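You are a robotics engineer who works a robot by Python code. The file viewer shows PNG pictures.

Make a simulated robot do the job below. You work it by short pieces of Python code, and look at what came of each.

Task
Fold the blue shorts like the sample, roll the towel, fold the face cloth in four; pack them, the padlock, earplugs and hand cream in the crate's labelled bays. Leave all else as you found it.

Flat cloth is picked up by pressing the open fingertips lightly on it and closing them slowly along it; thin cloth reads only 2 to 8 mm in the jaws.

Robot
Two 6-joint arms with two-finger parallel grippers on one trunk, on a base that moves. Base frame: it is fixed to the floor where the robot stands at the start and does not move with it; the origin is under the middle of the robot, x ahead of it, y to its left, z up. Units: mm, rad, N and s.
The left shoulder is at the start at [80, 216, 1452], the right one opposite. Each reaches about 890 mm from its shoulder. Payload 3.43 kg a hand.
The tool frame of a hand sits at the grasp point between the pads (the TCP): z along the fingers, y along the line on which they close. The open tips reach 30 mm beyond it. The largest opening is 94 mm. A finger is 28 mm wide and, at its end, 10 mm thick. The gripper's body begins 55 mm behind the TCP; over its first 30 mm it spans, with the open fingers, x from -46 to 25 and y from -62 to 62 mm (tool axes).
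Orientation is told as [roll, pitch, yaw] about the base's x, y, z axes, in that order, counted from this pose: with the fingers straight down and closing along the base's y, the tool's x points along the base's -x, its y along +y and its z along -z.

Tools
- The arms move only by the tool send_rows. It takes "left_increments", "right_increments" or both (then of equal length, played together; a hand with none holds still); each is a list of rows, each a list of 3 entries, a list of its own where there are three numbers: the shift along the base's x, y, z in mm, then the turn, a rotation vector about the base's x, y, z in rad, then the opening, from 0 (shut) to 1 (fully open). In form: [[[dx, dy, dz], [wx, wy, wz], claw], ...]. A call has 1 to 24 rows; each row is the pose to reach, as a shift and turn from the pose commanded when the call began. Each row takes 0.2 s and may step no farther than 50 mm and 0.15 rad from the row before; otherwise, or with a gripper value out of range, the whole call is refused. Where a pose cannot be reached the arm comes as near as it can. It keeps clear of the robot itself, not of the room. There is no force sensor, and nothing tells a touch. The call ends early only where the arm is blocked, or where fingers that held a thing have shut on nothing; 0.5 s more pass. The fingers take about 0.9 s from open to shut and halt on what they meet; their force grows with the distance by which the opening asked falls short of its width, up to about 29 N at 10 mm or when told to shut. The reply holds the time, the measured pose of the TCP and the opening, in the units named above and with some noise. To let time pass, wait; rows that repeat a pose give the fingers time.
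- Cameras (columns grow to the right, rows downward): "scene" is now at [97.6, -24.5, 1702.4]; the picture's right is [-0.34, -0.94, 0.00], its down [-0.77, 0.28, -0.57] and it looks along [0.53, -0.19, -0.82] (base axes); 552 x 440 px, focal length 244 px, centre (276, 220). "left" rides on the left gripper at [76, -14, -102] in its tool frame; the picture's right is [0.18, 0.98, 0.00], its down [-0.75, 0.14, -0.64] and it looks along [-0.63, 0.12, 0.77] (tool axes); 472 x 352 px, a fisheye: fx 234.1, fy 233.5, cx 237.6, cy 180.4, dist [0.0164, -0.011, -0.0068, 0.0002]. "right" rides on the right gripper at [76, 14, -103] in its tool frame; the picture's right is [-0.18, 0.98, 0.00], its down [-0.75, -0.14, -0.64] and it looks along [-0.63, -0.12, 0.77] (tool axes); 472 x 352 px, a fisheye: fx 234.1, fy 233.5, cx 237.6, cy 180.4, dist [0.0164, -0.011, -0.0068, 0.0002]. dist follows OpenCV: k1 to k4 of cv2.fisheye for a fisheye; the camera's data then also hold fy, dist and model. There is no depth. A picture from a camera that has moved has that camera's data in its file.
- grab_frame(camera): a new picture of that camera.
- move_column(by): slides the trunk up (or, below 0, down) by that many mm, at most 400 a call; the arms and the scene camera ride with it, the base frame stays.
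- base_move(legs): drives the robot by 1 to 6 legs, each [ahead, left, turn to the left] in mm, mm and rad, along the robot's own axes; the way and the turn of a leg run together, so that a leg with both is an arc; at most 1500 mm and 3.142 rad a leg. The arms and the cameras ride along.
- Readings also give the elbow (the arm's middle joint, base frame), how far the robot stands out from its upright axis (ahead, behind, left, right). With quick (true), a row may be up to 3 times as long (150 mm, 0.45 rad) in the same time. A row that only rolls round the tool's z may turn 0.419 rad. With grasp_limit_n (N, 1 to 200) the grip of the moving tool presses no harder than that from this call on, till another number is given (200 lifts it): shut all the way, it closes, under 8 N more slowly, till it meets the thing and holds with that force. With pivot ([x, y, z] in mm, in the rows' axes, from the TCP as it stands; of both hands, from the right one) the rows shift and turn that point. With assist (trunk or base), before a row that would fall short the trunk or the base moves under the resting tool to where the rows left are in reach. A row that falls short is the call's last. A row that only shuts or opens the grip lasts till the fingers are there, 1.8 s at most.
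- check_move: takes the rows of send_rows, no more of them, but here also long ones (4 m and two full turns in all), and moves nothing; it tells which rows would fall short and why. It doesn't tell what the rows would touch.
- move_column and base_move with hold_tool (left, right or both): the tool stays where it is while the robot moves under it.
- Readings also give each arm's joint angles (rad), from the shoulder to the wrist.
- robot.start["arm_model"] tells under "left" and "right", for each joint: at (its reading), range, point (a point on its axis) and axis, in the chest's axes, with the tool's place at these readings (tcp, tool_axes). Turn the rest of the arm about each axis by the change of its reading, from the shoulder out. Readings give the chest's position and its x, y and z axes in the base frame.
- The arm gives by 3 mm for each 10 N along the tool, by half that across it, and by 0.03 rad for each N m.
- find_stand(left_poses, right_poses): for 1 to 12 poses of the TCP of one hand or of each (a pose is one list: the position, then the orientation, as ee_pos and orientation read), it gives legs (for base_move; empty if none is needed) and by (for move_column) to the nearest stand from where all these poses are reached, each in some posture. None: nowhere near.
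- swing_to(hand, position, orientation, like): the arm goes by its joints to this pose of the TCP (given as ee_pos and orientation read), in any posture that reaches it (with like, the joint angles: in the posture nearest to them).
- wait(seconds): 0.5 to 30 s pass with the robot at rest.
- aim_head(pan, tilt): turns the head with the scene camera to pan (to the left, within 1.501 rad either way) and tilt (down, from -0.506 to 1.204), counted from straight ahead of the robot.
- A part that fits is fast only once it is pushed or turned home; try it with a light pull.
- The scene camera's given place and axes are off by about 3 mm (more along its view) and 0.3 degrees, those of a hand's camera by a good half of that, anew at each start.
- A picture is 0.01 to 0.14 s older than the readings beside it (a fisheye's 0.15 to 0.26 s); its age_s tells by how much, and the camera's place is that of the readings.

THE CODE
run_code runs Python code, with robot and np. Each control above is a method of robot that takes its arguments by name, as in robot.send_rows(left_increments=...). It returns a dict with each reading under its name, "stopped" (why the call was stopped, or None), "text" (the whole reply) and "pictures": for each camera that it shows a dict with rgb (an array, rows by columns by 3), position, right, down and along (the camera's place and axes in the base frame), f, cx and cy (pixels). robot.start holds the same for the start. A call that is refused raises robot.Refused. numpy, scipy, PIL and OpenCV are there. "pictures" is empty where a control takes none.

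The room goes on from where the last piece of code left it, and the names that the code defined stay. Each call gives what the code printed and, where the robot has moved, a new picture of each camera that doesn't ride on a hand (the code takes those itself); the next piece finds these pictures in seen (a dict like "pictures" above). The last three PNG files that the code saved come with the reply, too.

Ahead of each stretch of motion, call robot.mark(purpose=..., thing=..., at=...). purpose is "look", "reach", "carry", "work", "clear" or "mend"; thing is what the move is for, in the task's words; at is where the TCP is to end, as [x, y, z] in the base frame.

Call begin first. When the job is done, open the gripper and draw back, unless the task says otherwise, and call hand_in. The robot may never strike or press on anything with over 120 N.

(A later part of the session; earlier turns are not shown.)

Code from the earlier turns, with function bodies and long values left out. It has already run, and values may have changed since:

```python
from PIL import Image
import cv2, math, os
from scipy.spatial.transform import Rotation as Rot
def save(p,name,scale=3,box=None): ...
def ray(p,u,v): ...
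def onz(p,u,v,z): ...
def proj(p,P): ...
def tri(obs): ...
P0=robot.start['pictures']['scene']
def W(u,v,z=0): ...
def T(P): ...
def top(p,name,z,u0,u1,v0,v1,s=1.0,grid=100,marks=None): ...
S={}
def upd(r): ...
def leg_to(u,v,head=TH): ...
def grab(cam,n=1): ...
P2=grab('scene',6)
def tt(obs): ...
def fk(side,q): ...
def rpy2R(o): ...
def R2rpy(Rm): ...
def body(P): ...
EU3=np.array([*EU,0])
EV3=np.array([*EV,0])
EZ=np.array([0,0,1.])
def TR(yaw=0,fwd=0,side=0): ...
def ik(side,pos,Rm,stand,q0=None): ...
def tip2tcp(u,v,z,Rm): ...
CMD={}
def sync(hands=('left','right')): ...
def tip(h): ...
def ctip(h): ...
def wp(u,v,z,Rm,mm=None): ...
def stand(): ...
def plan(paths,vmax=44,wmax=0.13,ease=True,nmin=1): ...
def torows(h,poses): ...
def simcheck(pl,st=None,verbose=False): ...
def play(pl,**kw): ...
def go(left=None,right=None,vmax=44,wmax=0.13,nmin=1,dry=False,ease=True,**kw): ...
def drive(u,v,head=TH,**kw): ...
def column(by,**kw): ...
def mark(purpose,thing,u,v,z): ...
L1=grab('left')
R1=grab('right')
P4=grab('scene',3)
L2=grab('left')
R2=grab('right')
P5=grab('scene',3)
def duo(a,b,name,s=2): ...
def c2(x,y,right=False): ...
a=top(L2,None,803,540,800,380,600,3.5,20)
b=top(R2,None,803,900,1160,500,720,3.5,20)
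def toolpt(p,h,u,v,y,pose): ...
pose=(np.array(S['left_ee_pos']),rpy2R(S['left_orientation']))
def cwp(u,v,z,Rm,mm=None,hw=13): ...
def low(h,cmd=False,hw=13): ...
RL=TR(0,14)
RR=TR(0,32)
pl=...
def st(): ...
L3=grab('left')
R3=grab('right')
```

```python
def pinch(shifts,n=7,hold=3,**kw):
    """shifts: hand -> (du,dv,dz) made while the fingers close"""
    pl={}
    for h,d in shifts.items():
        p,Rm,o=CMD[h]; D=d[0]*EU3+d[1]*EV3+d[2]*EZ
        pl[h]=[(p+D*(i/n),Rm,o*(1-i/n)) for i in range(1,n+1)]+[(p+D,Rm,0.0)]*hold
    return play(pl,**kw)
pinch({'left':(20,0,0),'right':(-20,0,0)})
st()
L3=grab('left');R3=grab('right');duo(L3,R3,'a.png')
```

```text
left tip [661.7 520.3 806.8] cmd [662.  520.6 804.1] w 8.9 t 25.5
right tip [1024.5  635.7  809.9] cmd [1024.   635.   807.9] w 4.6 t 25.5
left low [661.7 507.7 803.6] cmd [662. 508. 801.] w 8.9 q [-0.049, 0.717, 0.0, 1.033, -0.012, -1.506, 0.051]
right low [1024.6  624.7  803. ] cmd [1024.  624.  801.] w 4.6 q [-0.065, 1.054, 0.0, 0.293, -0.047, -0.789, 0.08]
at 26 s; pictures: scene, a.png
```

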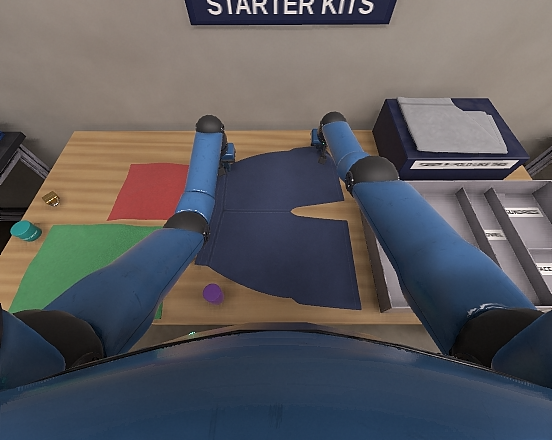

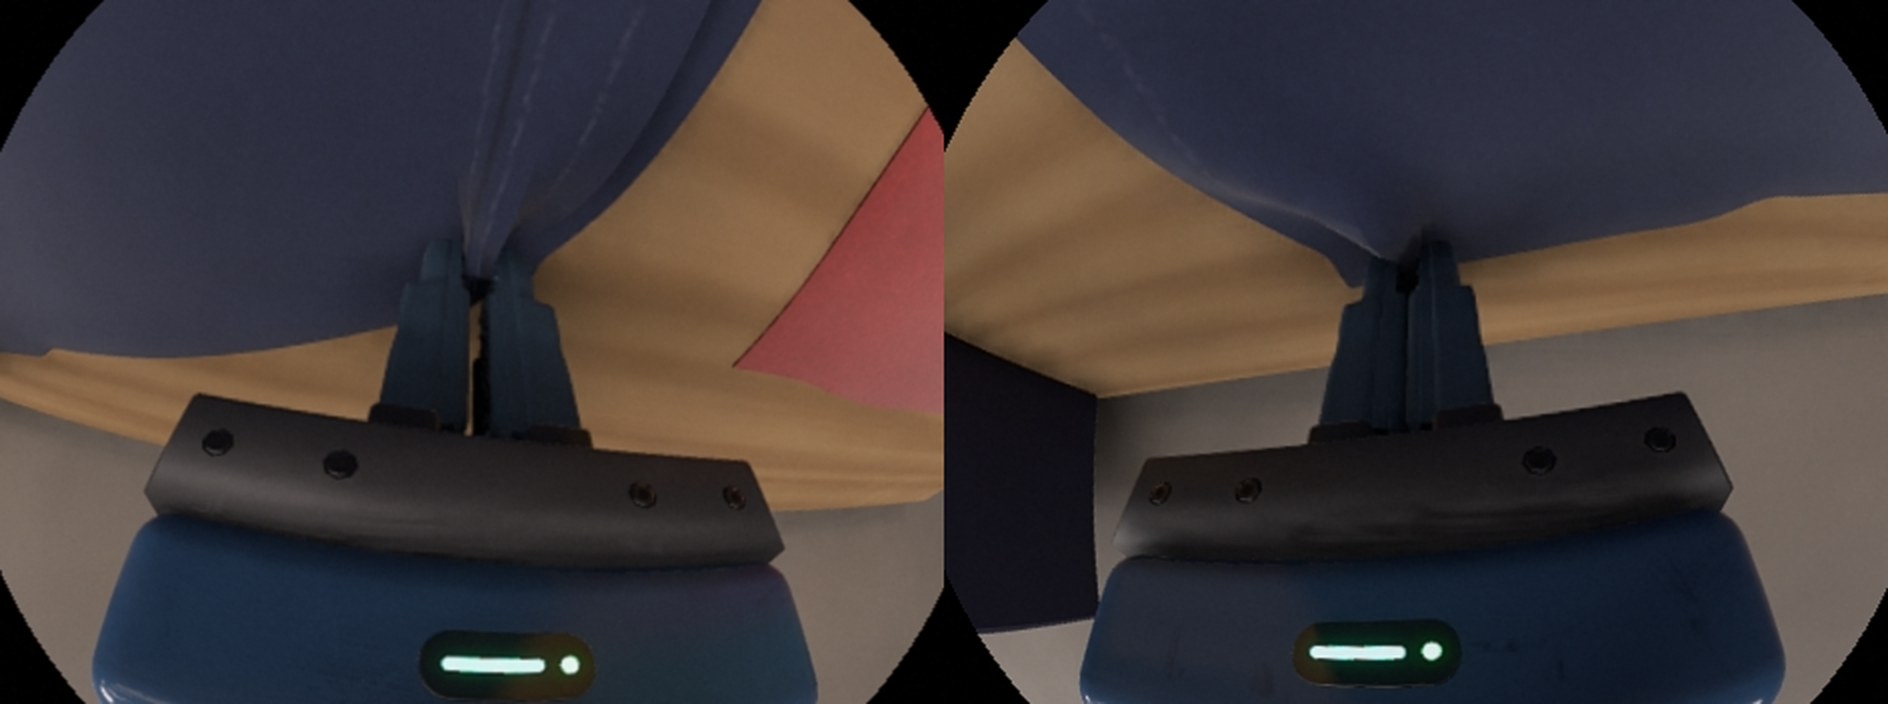

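```python
mark('work','blue shorts: fold leg onto leg',1024,60,850)
pl=go(left=[cwp(662,480,828,RL),cwp(662,410,858,TR(0,17))],right=[cwp(1024,585,843,RR),cwp(1024,462,915,TR(0,33))],vmax=32,dry=True)
s0=list(stand()); s0[3]+=90
for (v,z,f) in [(462,1005,33),(330,1010,33),(260,990,33),(200,960,33),(150,925,32),(100,880,30),(60,825,28),(30,810,28)]:
    w=cwp(1024,v,z,TR(0,f)); q,e,el=ik('right',w[0],w[1],s0); print('R',v,z,round(e),q.round(2),el.round())
for (v,z,f) in [(410,948,17),(330,940,18),(250,910,18),(190,860,16),(165,815,15)]:
    w=cwp(662,v,z,TR(0,f)); q,e,el=ik('left',w[0],w[1],s0); print('L',v,z,round(e),q.round(2),el.round())
```

```text
left rows 8 ik err [0, 0, 0, 0, 0, 0, 0, 0] min elbow z 950 max dq 0.12 end q [-0.06  0.44  0.    1.69 -0.02 -1.83  0.06]
right rows 8 ik err [0, 0, 0, 0, 0, 0, 0, 0] min elbow z 955 max dq 0.32 end q [-0.09  0.46  0.    1.76 -0.05 -1.65  0.07]
R 462 1005 0 [-0.09  0.46  0.    1.76 -0.05 -1.65  0.07] [1047.   72. 1045.]
R 330 1010 0 [-0.12  0.17  0.    2.24 -0.06 -1.84  0.08] [1051.  -24. 1002.]
R 260 990 0 [-0.15 -0.04  0.    2.42 -0.08 -1.81  0.1 ] [1059.  -99.  989.]
R 200 960 0 [-0.19 -0.27  0.    2.52 -0.1  -1.68  0.15] [1074. -182.  993.]
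R 150 925 0 [-0.24 -0.47  0.    2.54 -0.13 -1.52  0.21] [1094. -252. 1013.]
R 100 880 0 [-0.32 -0.66  0.    2.49 -0.16 -1.34  0.32] [1124. -306. 1043.]
R 60 825 0 [-0.44 -0.77  0.    2.37 -0.22 -1.16  0.47] [1157. -328. 1066.]
R 30 810 0 [-0.62 -0.85  0.    2.34 -0.31 -1.11  0.7 ] [1206. -324. 1084.]
L 410 948 0 [-0.06  0.44  0.    1.69 -0.02 -1.83  0.06] [ 644.   65. 1040.]
L 330 940 0 [-0.07  0.22  0.    1.99 -0.03 -1.9   0.07] [ 641.   -6. 1007.]
L 250 910 0 [-0.09 -0.02  0.    2.19 -0.03 -1.86  0.08] [635. -92. 989.]
L 190 860 0 [-0.11 -0.22  0.    2.22 -0.03 -1.72  0.11] [ 627. -164.  991.]
L 165 815 0 [-0.12 -0.31  0.    2.15 -0.03 -1.58  0.12] [ 622. -197.  996.]
at 26 s; pictures: none, as the robot has not moved
```

```python
play(pl)
La=grab('left');Ra=grab('right');duo(La,Ra,'a.png')
if S['left_width']>2 and S['right_width']>2:
    column(90)
    Lb=grab('left');Rb=grab('right');duo(Lb,Rb,'b.png')
save(grab('scene',2),'c.png',4,(100,80,450,350))
st()
```

```text
left tip [661.4 423.1 861.9] cmd [662.  422.4 861.8] w 7.6 t 28.4
right tip [1023.9  473.1  921.6] cmd [1024.   472.9  922.1] w 4.6 t 28.4
col None [ 8.47076e+02 -2.00306e+02 -4.00000e-03  1.35160e+03] [661.1 422.5 951.1] [1023.7  473.  1011. ] t 30.4
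left low [661.1 410.  947.3] cmd [661.1 410.  947.3] w 7.6 q [-0.058, 0.435, 0.0, 1.698, -0.016, -1.836, 0.054]
right low [1023.7  462.1 1003.9] cmd [1023.7  462.1 1003.9] w 4.6 q [-0.087, 0.461, 0.0, 1.77, -0.045, -1.656, 0.066]
at 31 s; pictures: scene, a.png, b.png, c.png
```

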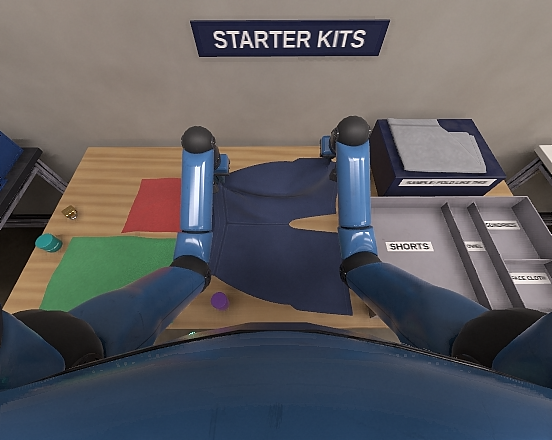

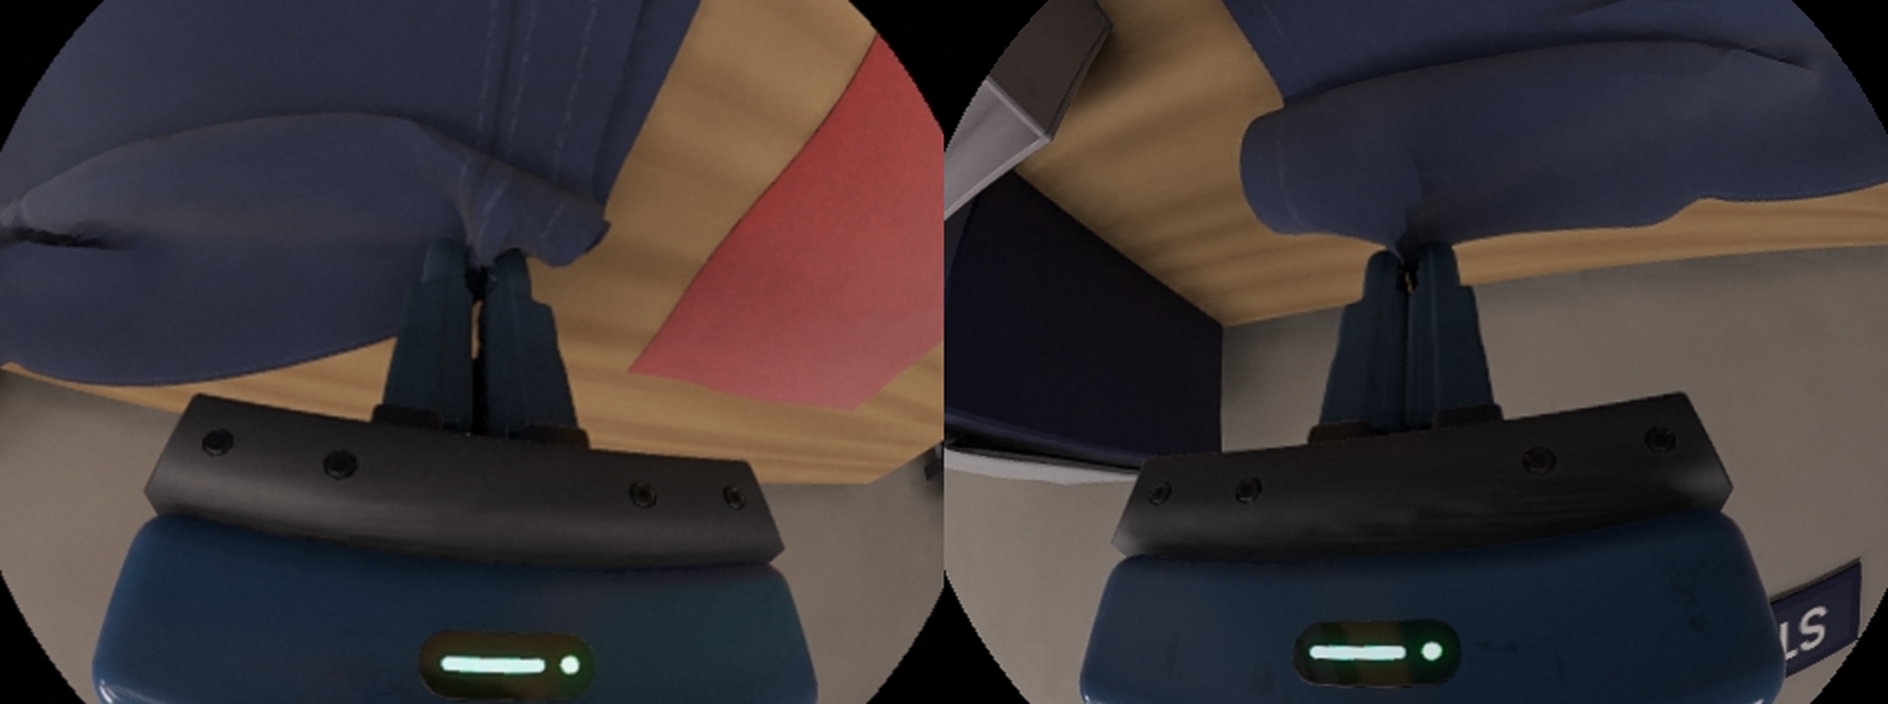

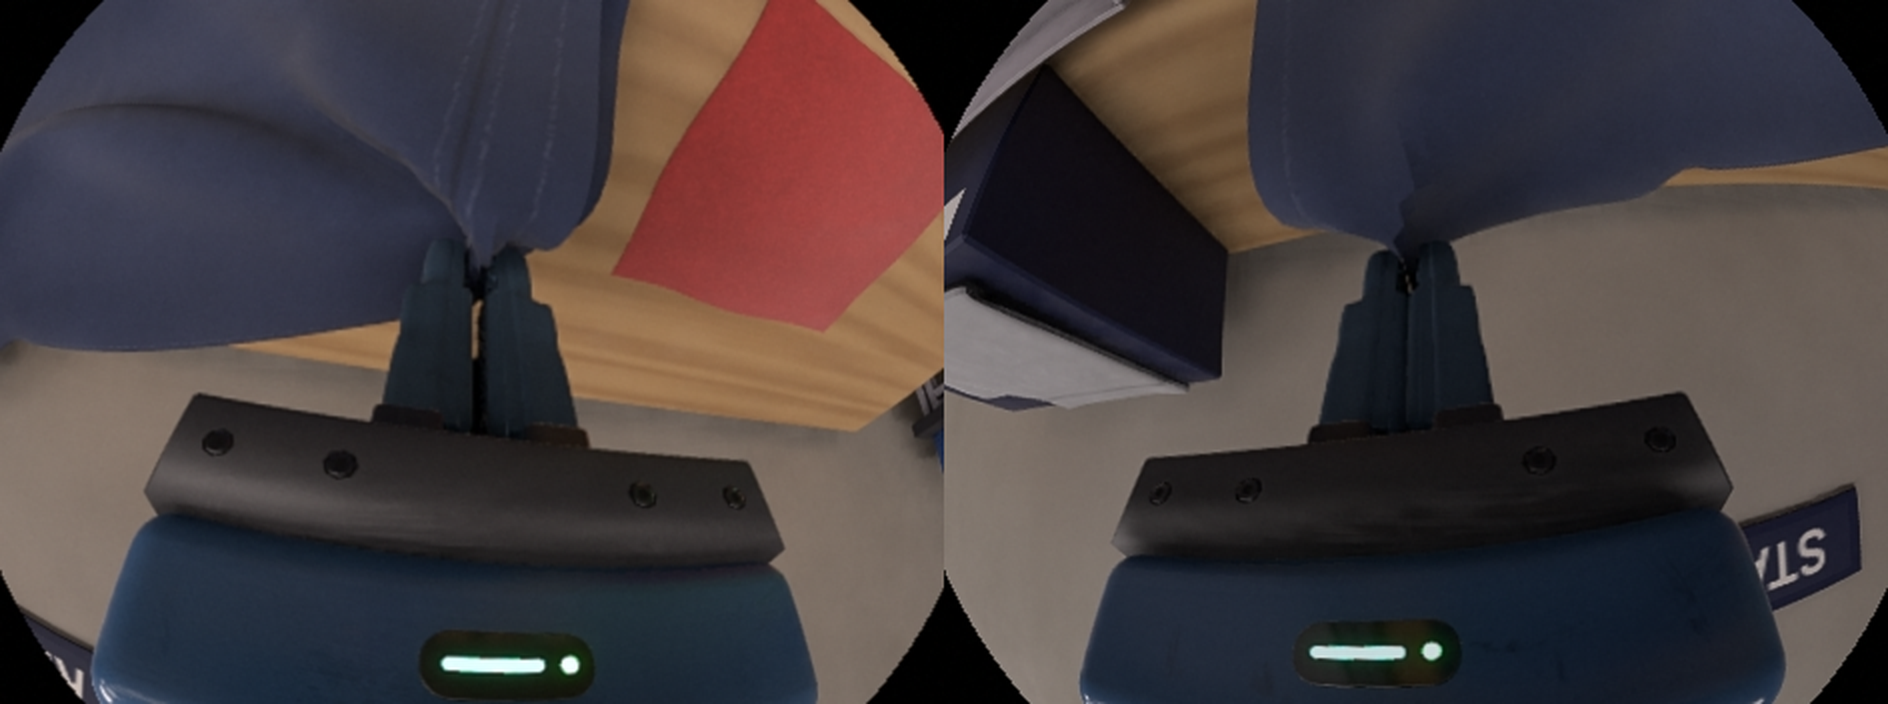

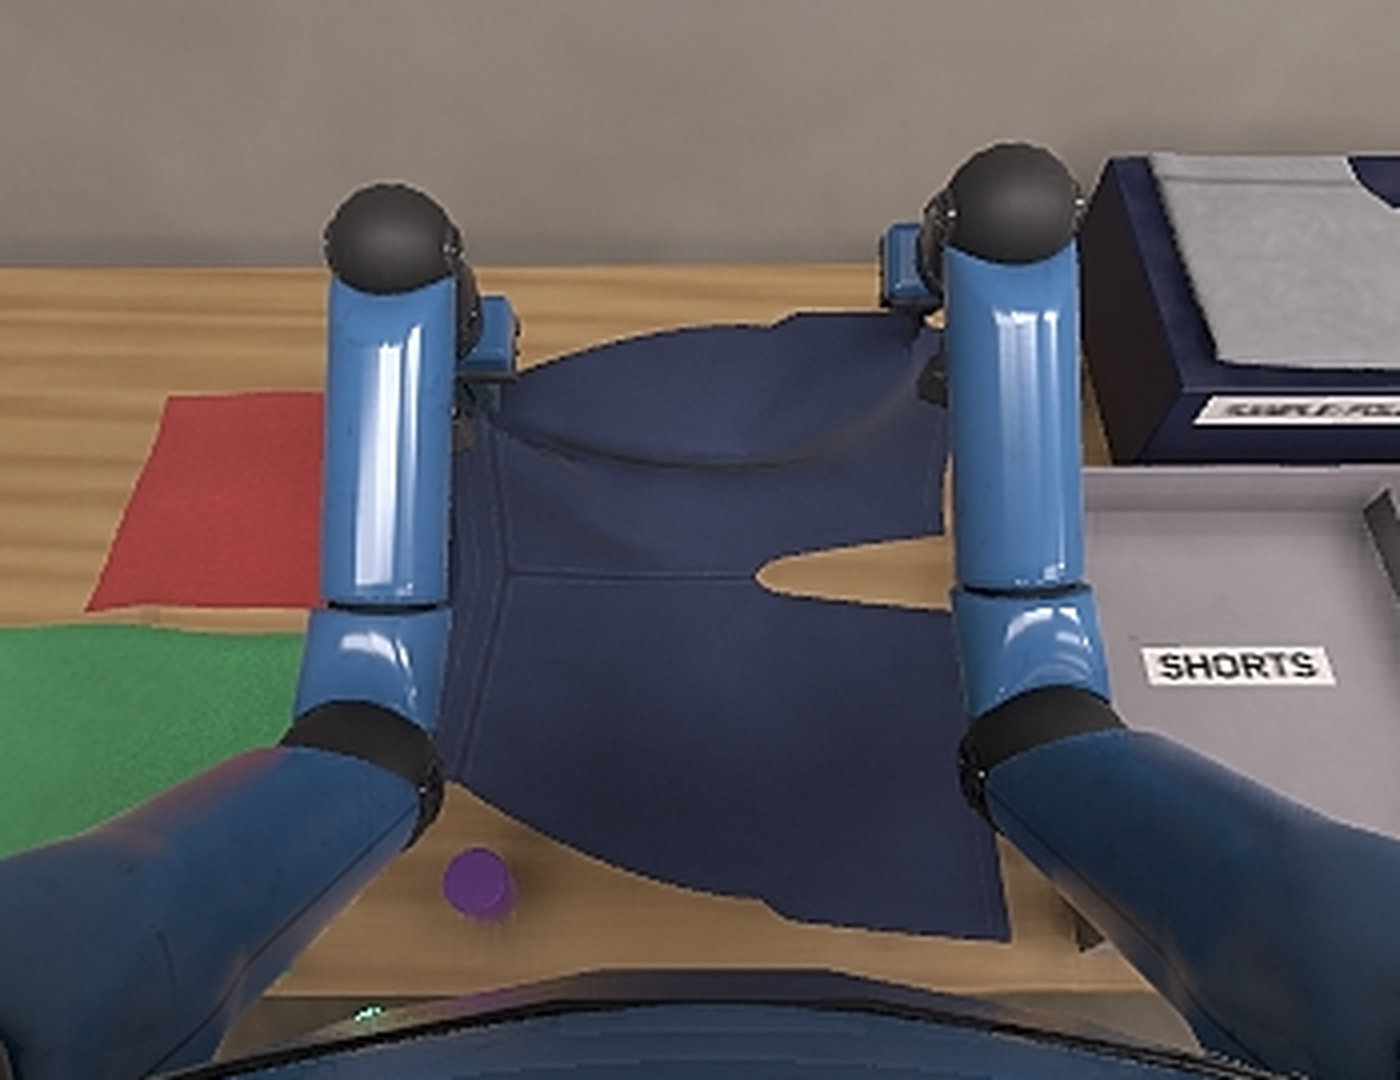

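```python
drive(845,-310)
st()
pl=go(left=[cwp(660,265,945,TR(0,26)),cwp(659,205,905,TR(0,30)),cwp(658,172,852,TR(0,30))],
      right=[cwp(1026,250,1025,TR(0,40)),cwp(1028,130,975,TR(0,44)),cwp(1029,65,880,TR(0,44))],vmax=40,dry=True)
print(robot.check_move(**{h+'_increments':torows(h,ps) for h,ps in pl.items()})['text'])
```

```text
base None [ 8.47652e+02 -3.08063e+02 -2.00000e-03  1.35160e+03] t 32.8
left low [662.3 302.6 948.2] cmd [662.3 302.6 948.2] w 7.6 q [-0.059, 0.435, 0.0, 1.7, -0.016, -1.836, 0.054]
right low [1024.4  354.5 1005.1] cmd [1024.4  354.5 1005.1] w 4.6 q [-0.087, 0.461, 0.0, 1.772, -0.045, -1.656, 0.066]
left rows 10 ik err [0, 0, 0, 0, 0, 0, 0, 0, 0, 0] min elbow z 988 max dq 0.09 end q [-0.09 -0.15  0.    2.07 -0.04 -1.4   0.08]
right rows 10 ik err [0, 0, 0, 0, 0, 0, 0, 0, 0, 0] min elbow z 988 max dq 0.18 end q [-0.24 -0.6   0.    2.37 -0.19 -1.02  0.28]
every row is in reach
at 33 s; pictures: scene
```

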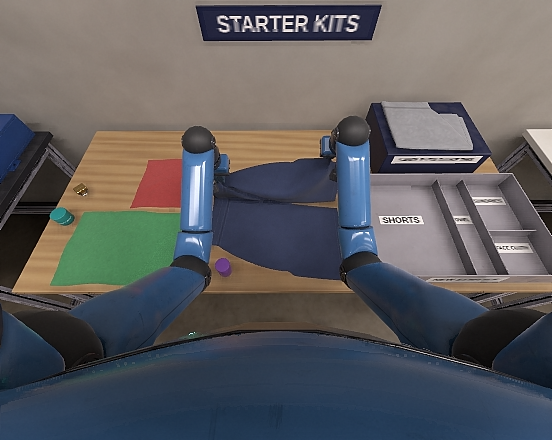

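```python
play(pl)
def looks(box=(120,120,420,330),sc=5):
    global Lc,Rc,Pc
    Lc=grab('left');Rc=grab('right');Pc=grab('scene',3);duo(Lc,Rc,'a.png');save(Pc,'b.png',sc,box)
looks()
```

```text
left tip [659.  183.8 858.2] cmd [658.  183.3 858.5] w 7.9 t 36.3
right tip [1028.3   74.7  888.8] cmd [1029.    74.4  889. ] w 4.6 t 36.3
at 36 s; pictures: scene, a.png, b.png
```

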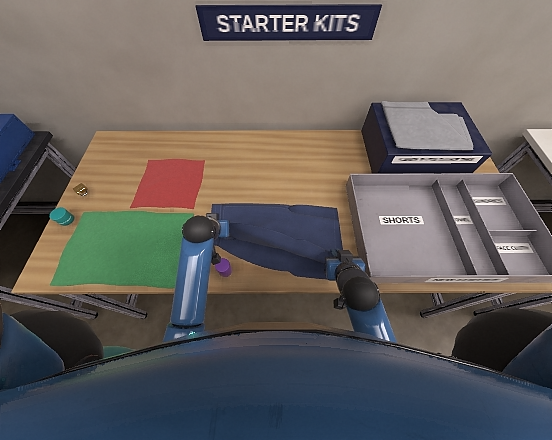

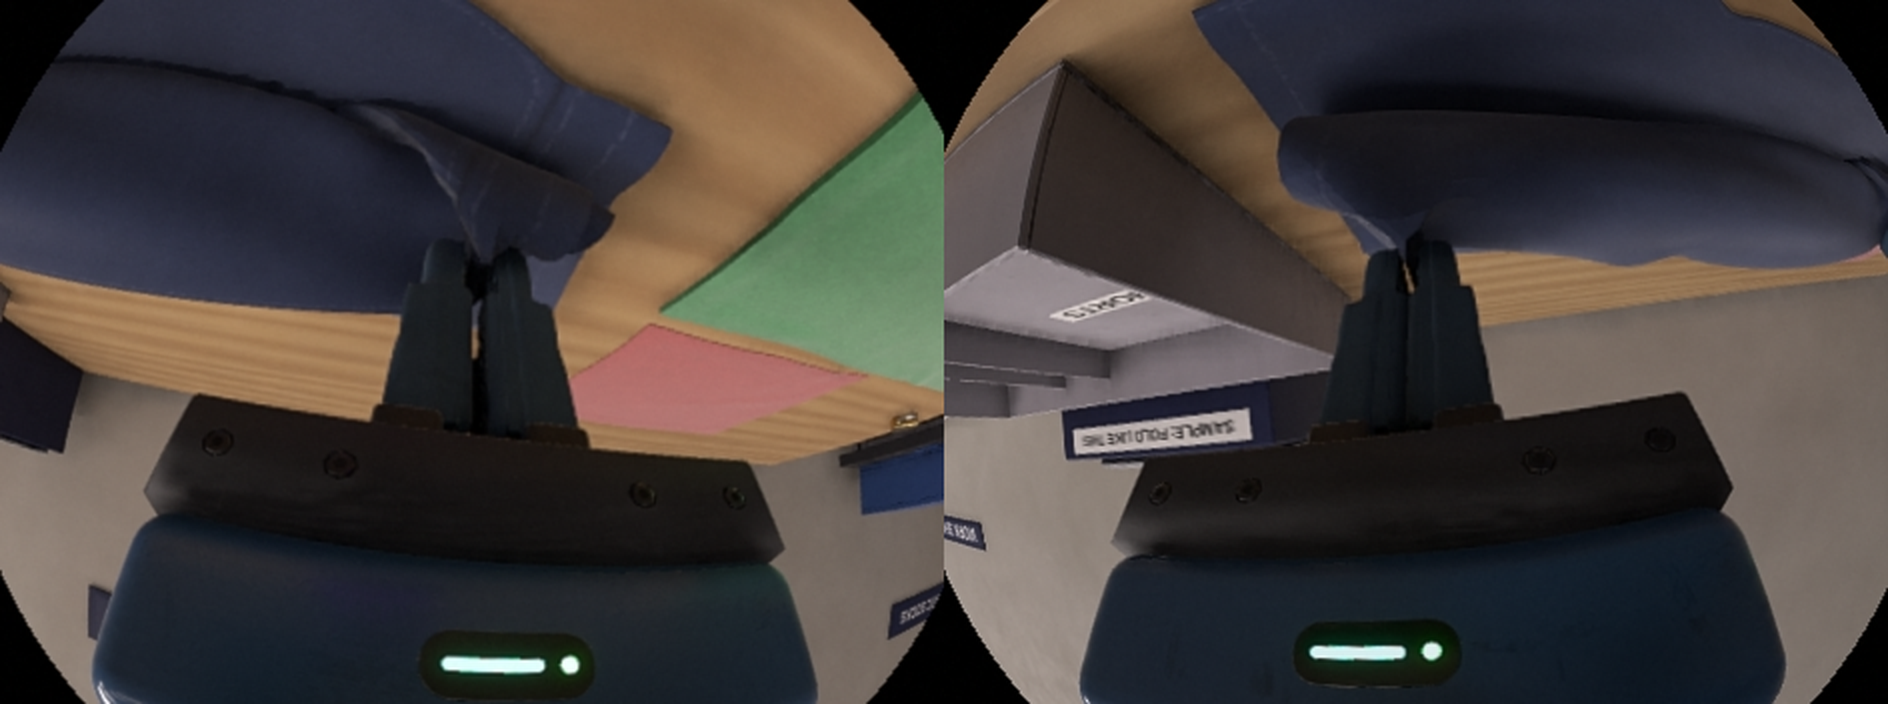

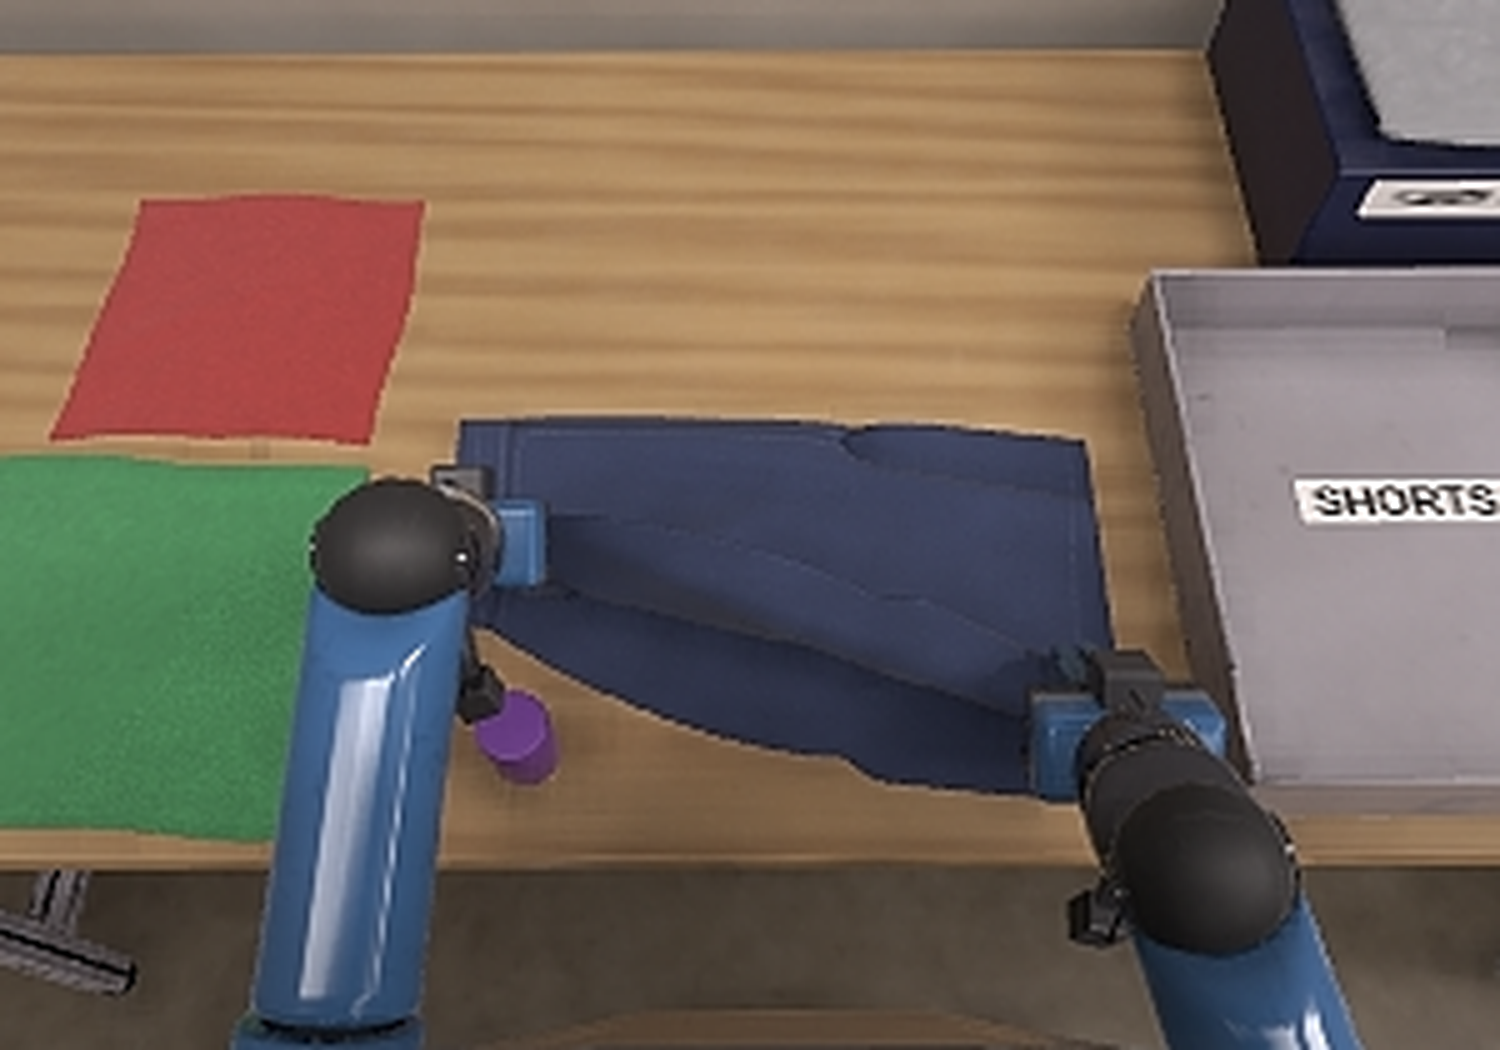

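```python
top(Pc,'a.png',806,520,1180,-50,420,2.2,50);
print(proj(Pc,W(1024,65,880)),proj(Pc,W(659,172,852)))
```

```text
[[332.44186509 257.59004855]] [[220.59921773 231.28057011]]
at 36 s; pictures: a.png
```

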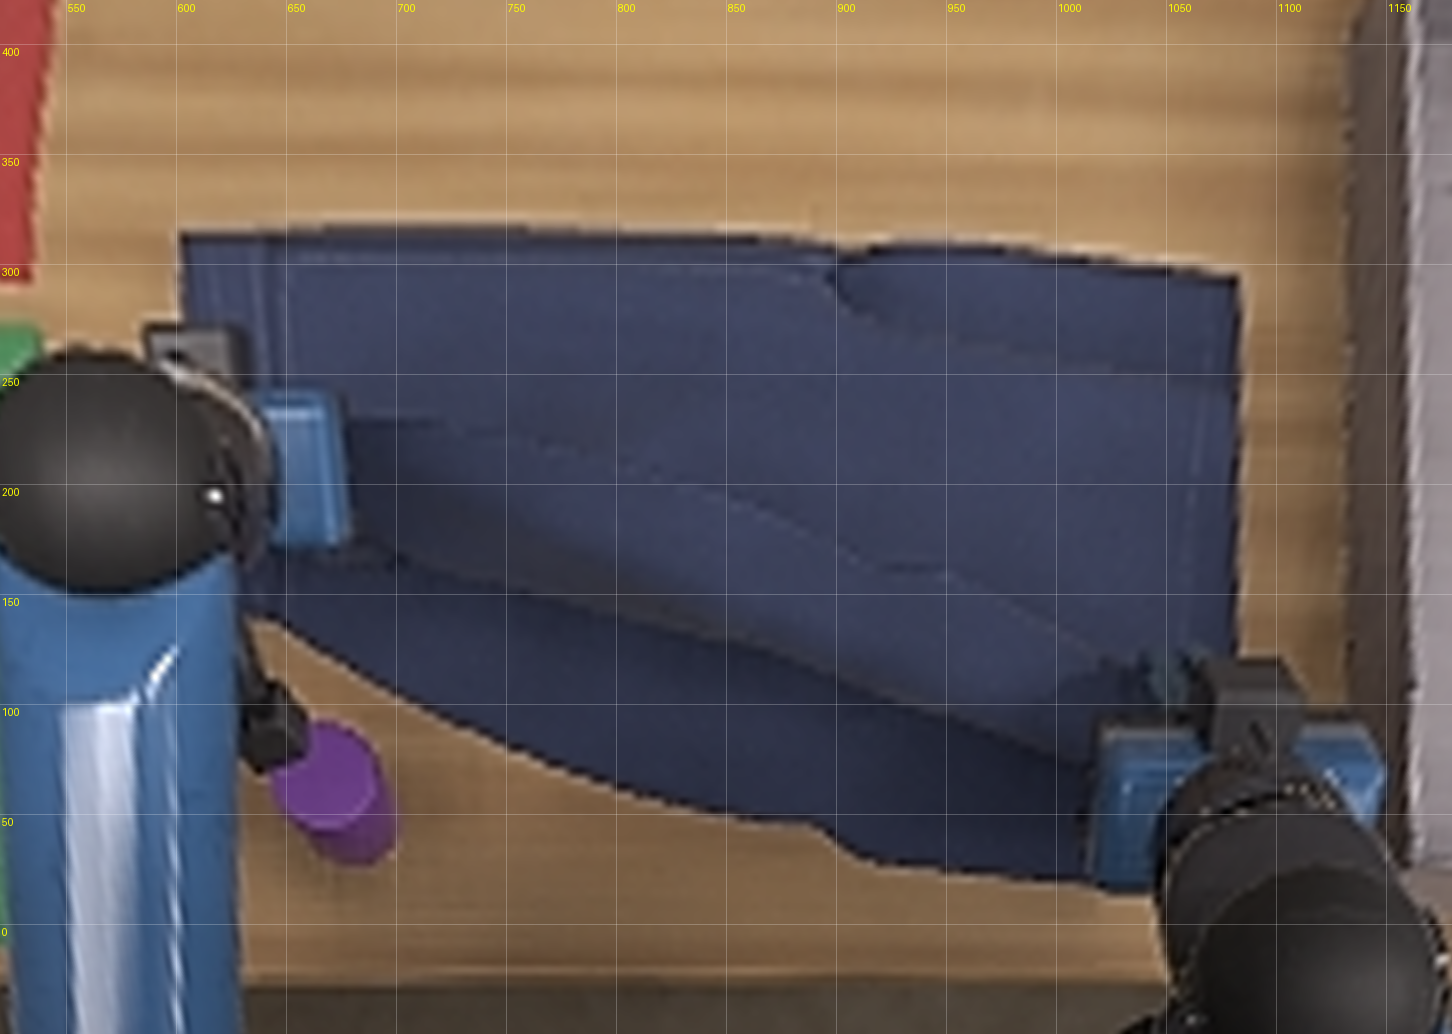

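```python
pl=go(left=[cwp(660,235,905,TR(0,36)),cwp(660,322,968,TR(0,45))],
      right=[cwp(1027,170,975,TR(0,52)),cwp(1026,305,1070,TR(0,62))],vmax=42,dry=True)
print(robot.check_move(**{h+'_increments':torows(h,ps) for h,ps in pl.items()})['text'])
s0=stand()
for (v,z,f) in [(230,1000,62),(150,920,64),(100,870,66),(72,838,66)]:
    w=cwp(1028,v,z,TR(0,f)); q,e,el=ik('right',w[0],w[1],s0,S['right_joint angles']); print('R',v,z,round(e),q.round(2),el.round(),T(w[0]+w[1]@np.array([76,14,-103])).round())
for (v,z,f,y) in [(270,920,45,0),(220,872,45,-12),(185,838,45,-22)]:
    w=cwp(660,v,z,TR(0,f)); Rm=Rot.from_rotvec(EZ*math.radians(y)).as_matrix()@TR(0,f); w=cwp(660,v,z,Rm); q,e,el=ik('left',w[0],w[1],s0,S['left_joint angles']); print('L',v,z,round(e),q.round(2),el.round(),T(w[0]+w[1]@np.array([76,-14,-103])).round())
print('purple top',tt([(P2,326/3,991/3),(P4,677/3,922/3),(Pc,120+513/5,120+722/5),(P0,1345/3,667/3)]))
```

```text
left rows 9 ik err [0, 0, 0, 0, 0, 0, 0, 0, 0] min elbow z 988 max dq 0.05 end q [-0.07  0.19  0.    1.95 -0.05 -1.36  0.06]
right rows 9 ik err [0, 0, 0, 0, 0, 0, 0, 0, 0] min elbow z 988 max dq 0.1 end q [-0.11  0.12  0.    2.22 -0.1  -1.27  0.08]
every row is in reach
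R 230 1000 0 [-0.14 -0.19  0.    2.31 -0.14 -1.04  0.14] [1068. -259.  989.] [1014.   83. 1007.]
R 150 920 0 [-0.2  -0.51  0.    2.25 -0.3  -0.66  0.33] [1092. -368. 1017.] [1014.    3.  922.]
R 100 870 0 [-0.29 -0.65  0.    2.14 -0.67 -0.44  0.74] [1118. -410. 1041.] [1014.  -47.  867.]
R 72 838 0 [-0.38 -0.7   0.    2.05 -1.   -0.41  1.12] [1138. -419. 1051.] [1014.  -75.  835.]
L 270 920 0 [-0.08  0.01  0.    2.02 -0.06 -1.24  0.08] [ 635. -188.  990.] [674. 131. 969.]
L 220 872 0 [ 0.02 -0.16  0.    2.03  0.18 -1.11 -0.24] [ 632. -248.  988.] [645.  82. 921.]
L 185 838 0 [ 0.12 -0.24  0.    2.    0.4  -1.07 -0.57] [ 638. -277.  991.] [621.  51. 887.]
purple top (array([680.6,  48.8, 859.9]), array([2.4, 3.3, 1.9, 3.4]))
at 36 s; pictures: scene
```

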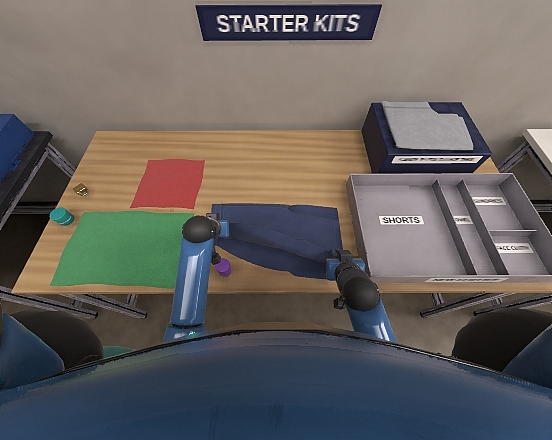

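```python
mark('mend','blue shorts: lay the upper leg even',1028,72,850)
play(pl); looks()
top(Pc,'c.png',806,520,1180,-50,420,2.2,50);
```

```text
left tip [660.5 331.7 976.6] cmd [660.  331.2 977.2] w 7.6 t 39.2
right tip [1026.1  311.7 1080.6] cmd [1026.   311.1 1081.5] w 4.6 t 39.2
at 41 s; pictures: scene, a.png, b.png, c.png
```

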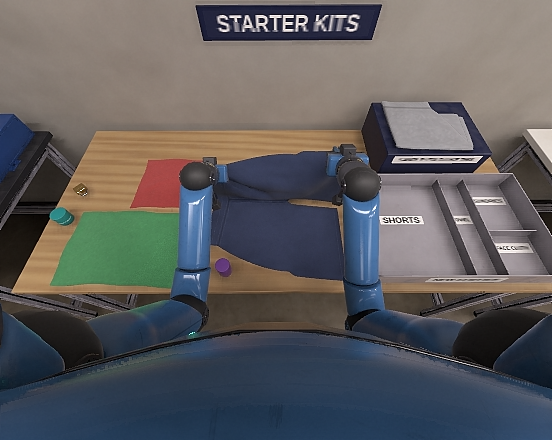

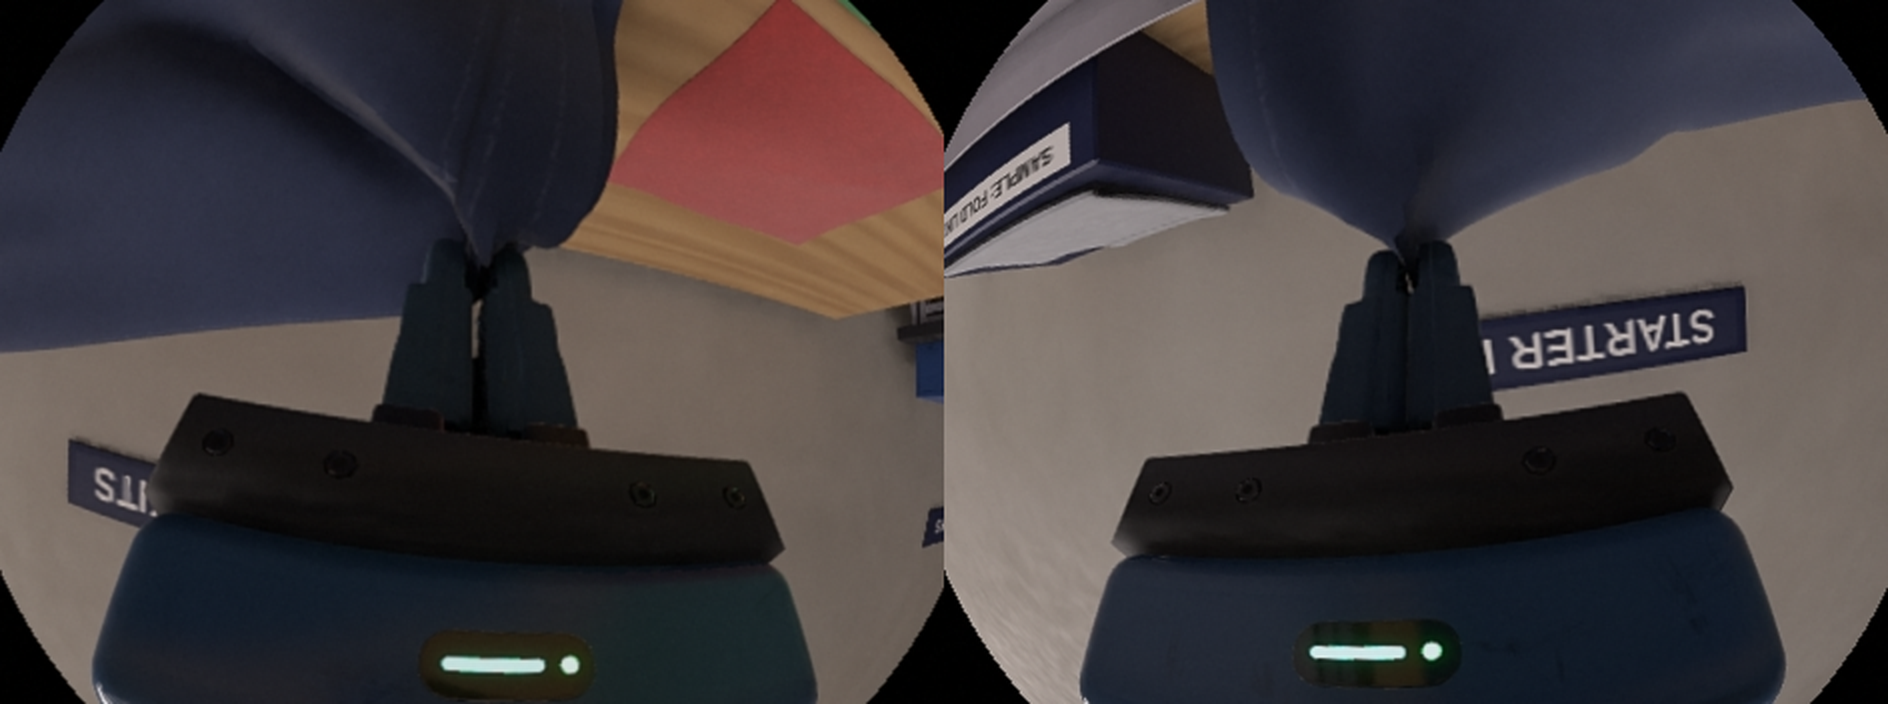

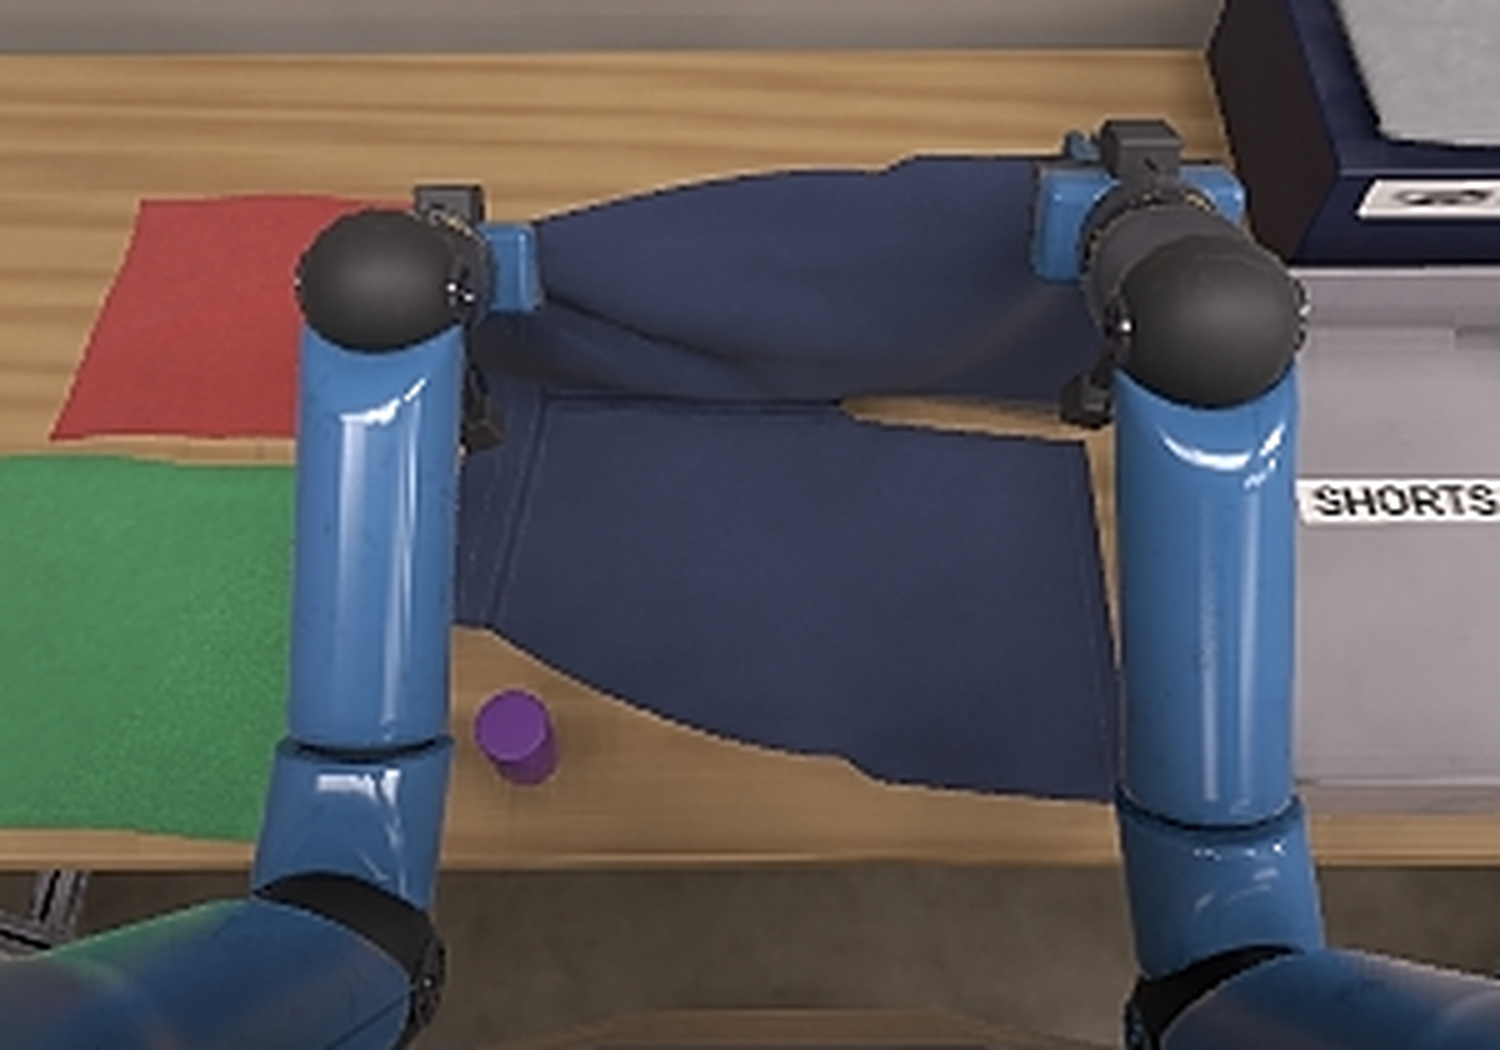

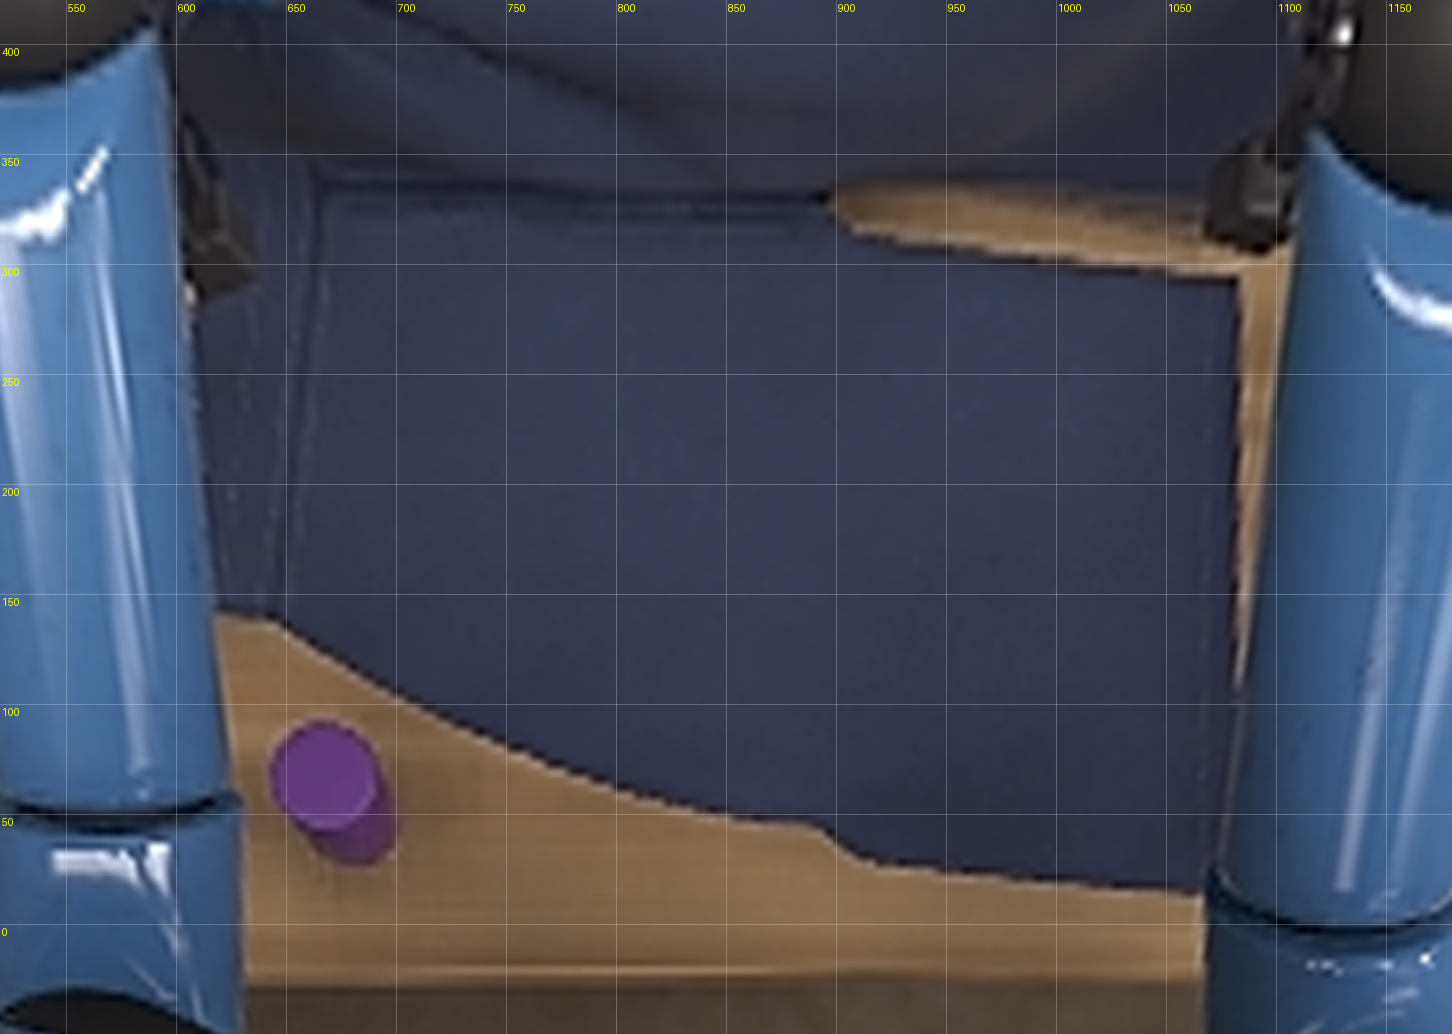

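```python
def YR(y,Rm): return Rot.from_rotvec(EZ*math.radians(y)).as_matrix()@Rm
go(left=[cwp(650,295,945,TR(0,45)),cwp(646,235,888,YR(-5,TR(0,46))),cwp(645,186,842,YR(-12,TR(0,46)))],
   right=[cwp(1034,268,1030,TR(0,62)),cwp(1038,160,930,TR(0,63)),cwp(1038,74,845,TR(0,63))],vmax=32)
looks()
top(Pc,'c.png',806,520,1180,-50,420,2.2,50);
```

```text
left tip [649.5 194.1 850.3] cmd [646.9 194.8 851.4] w 7.9 t 44.6
right tip [1036.6   80.6  856.7] cmd [1038.    79.9  856.6] w 4.6 t 44.6
at 45 s; pictures: scene, a.png, b.png, c.png
```

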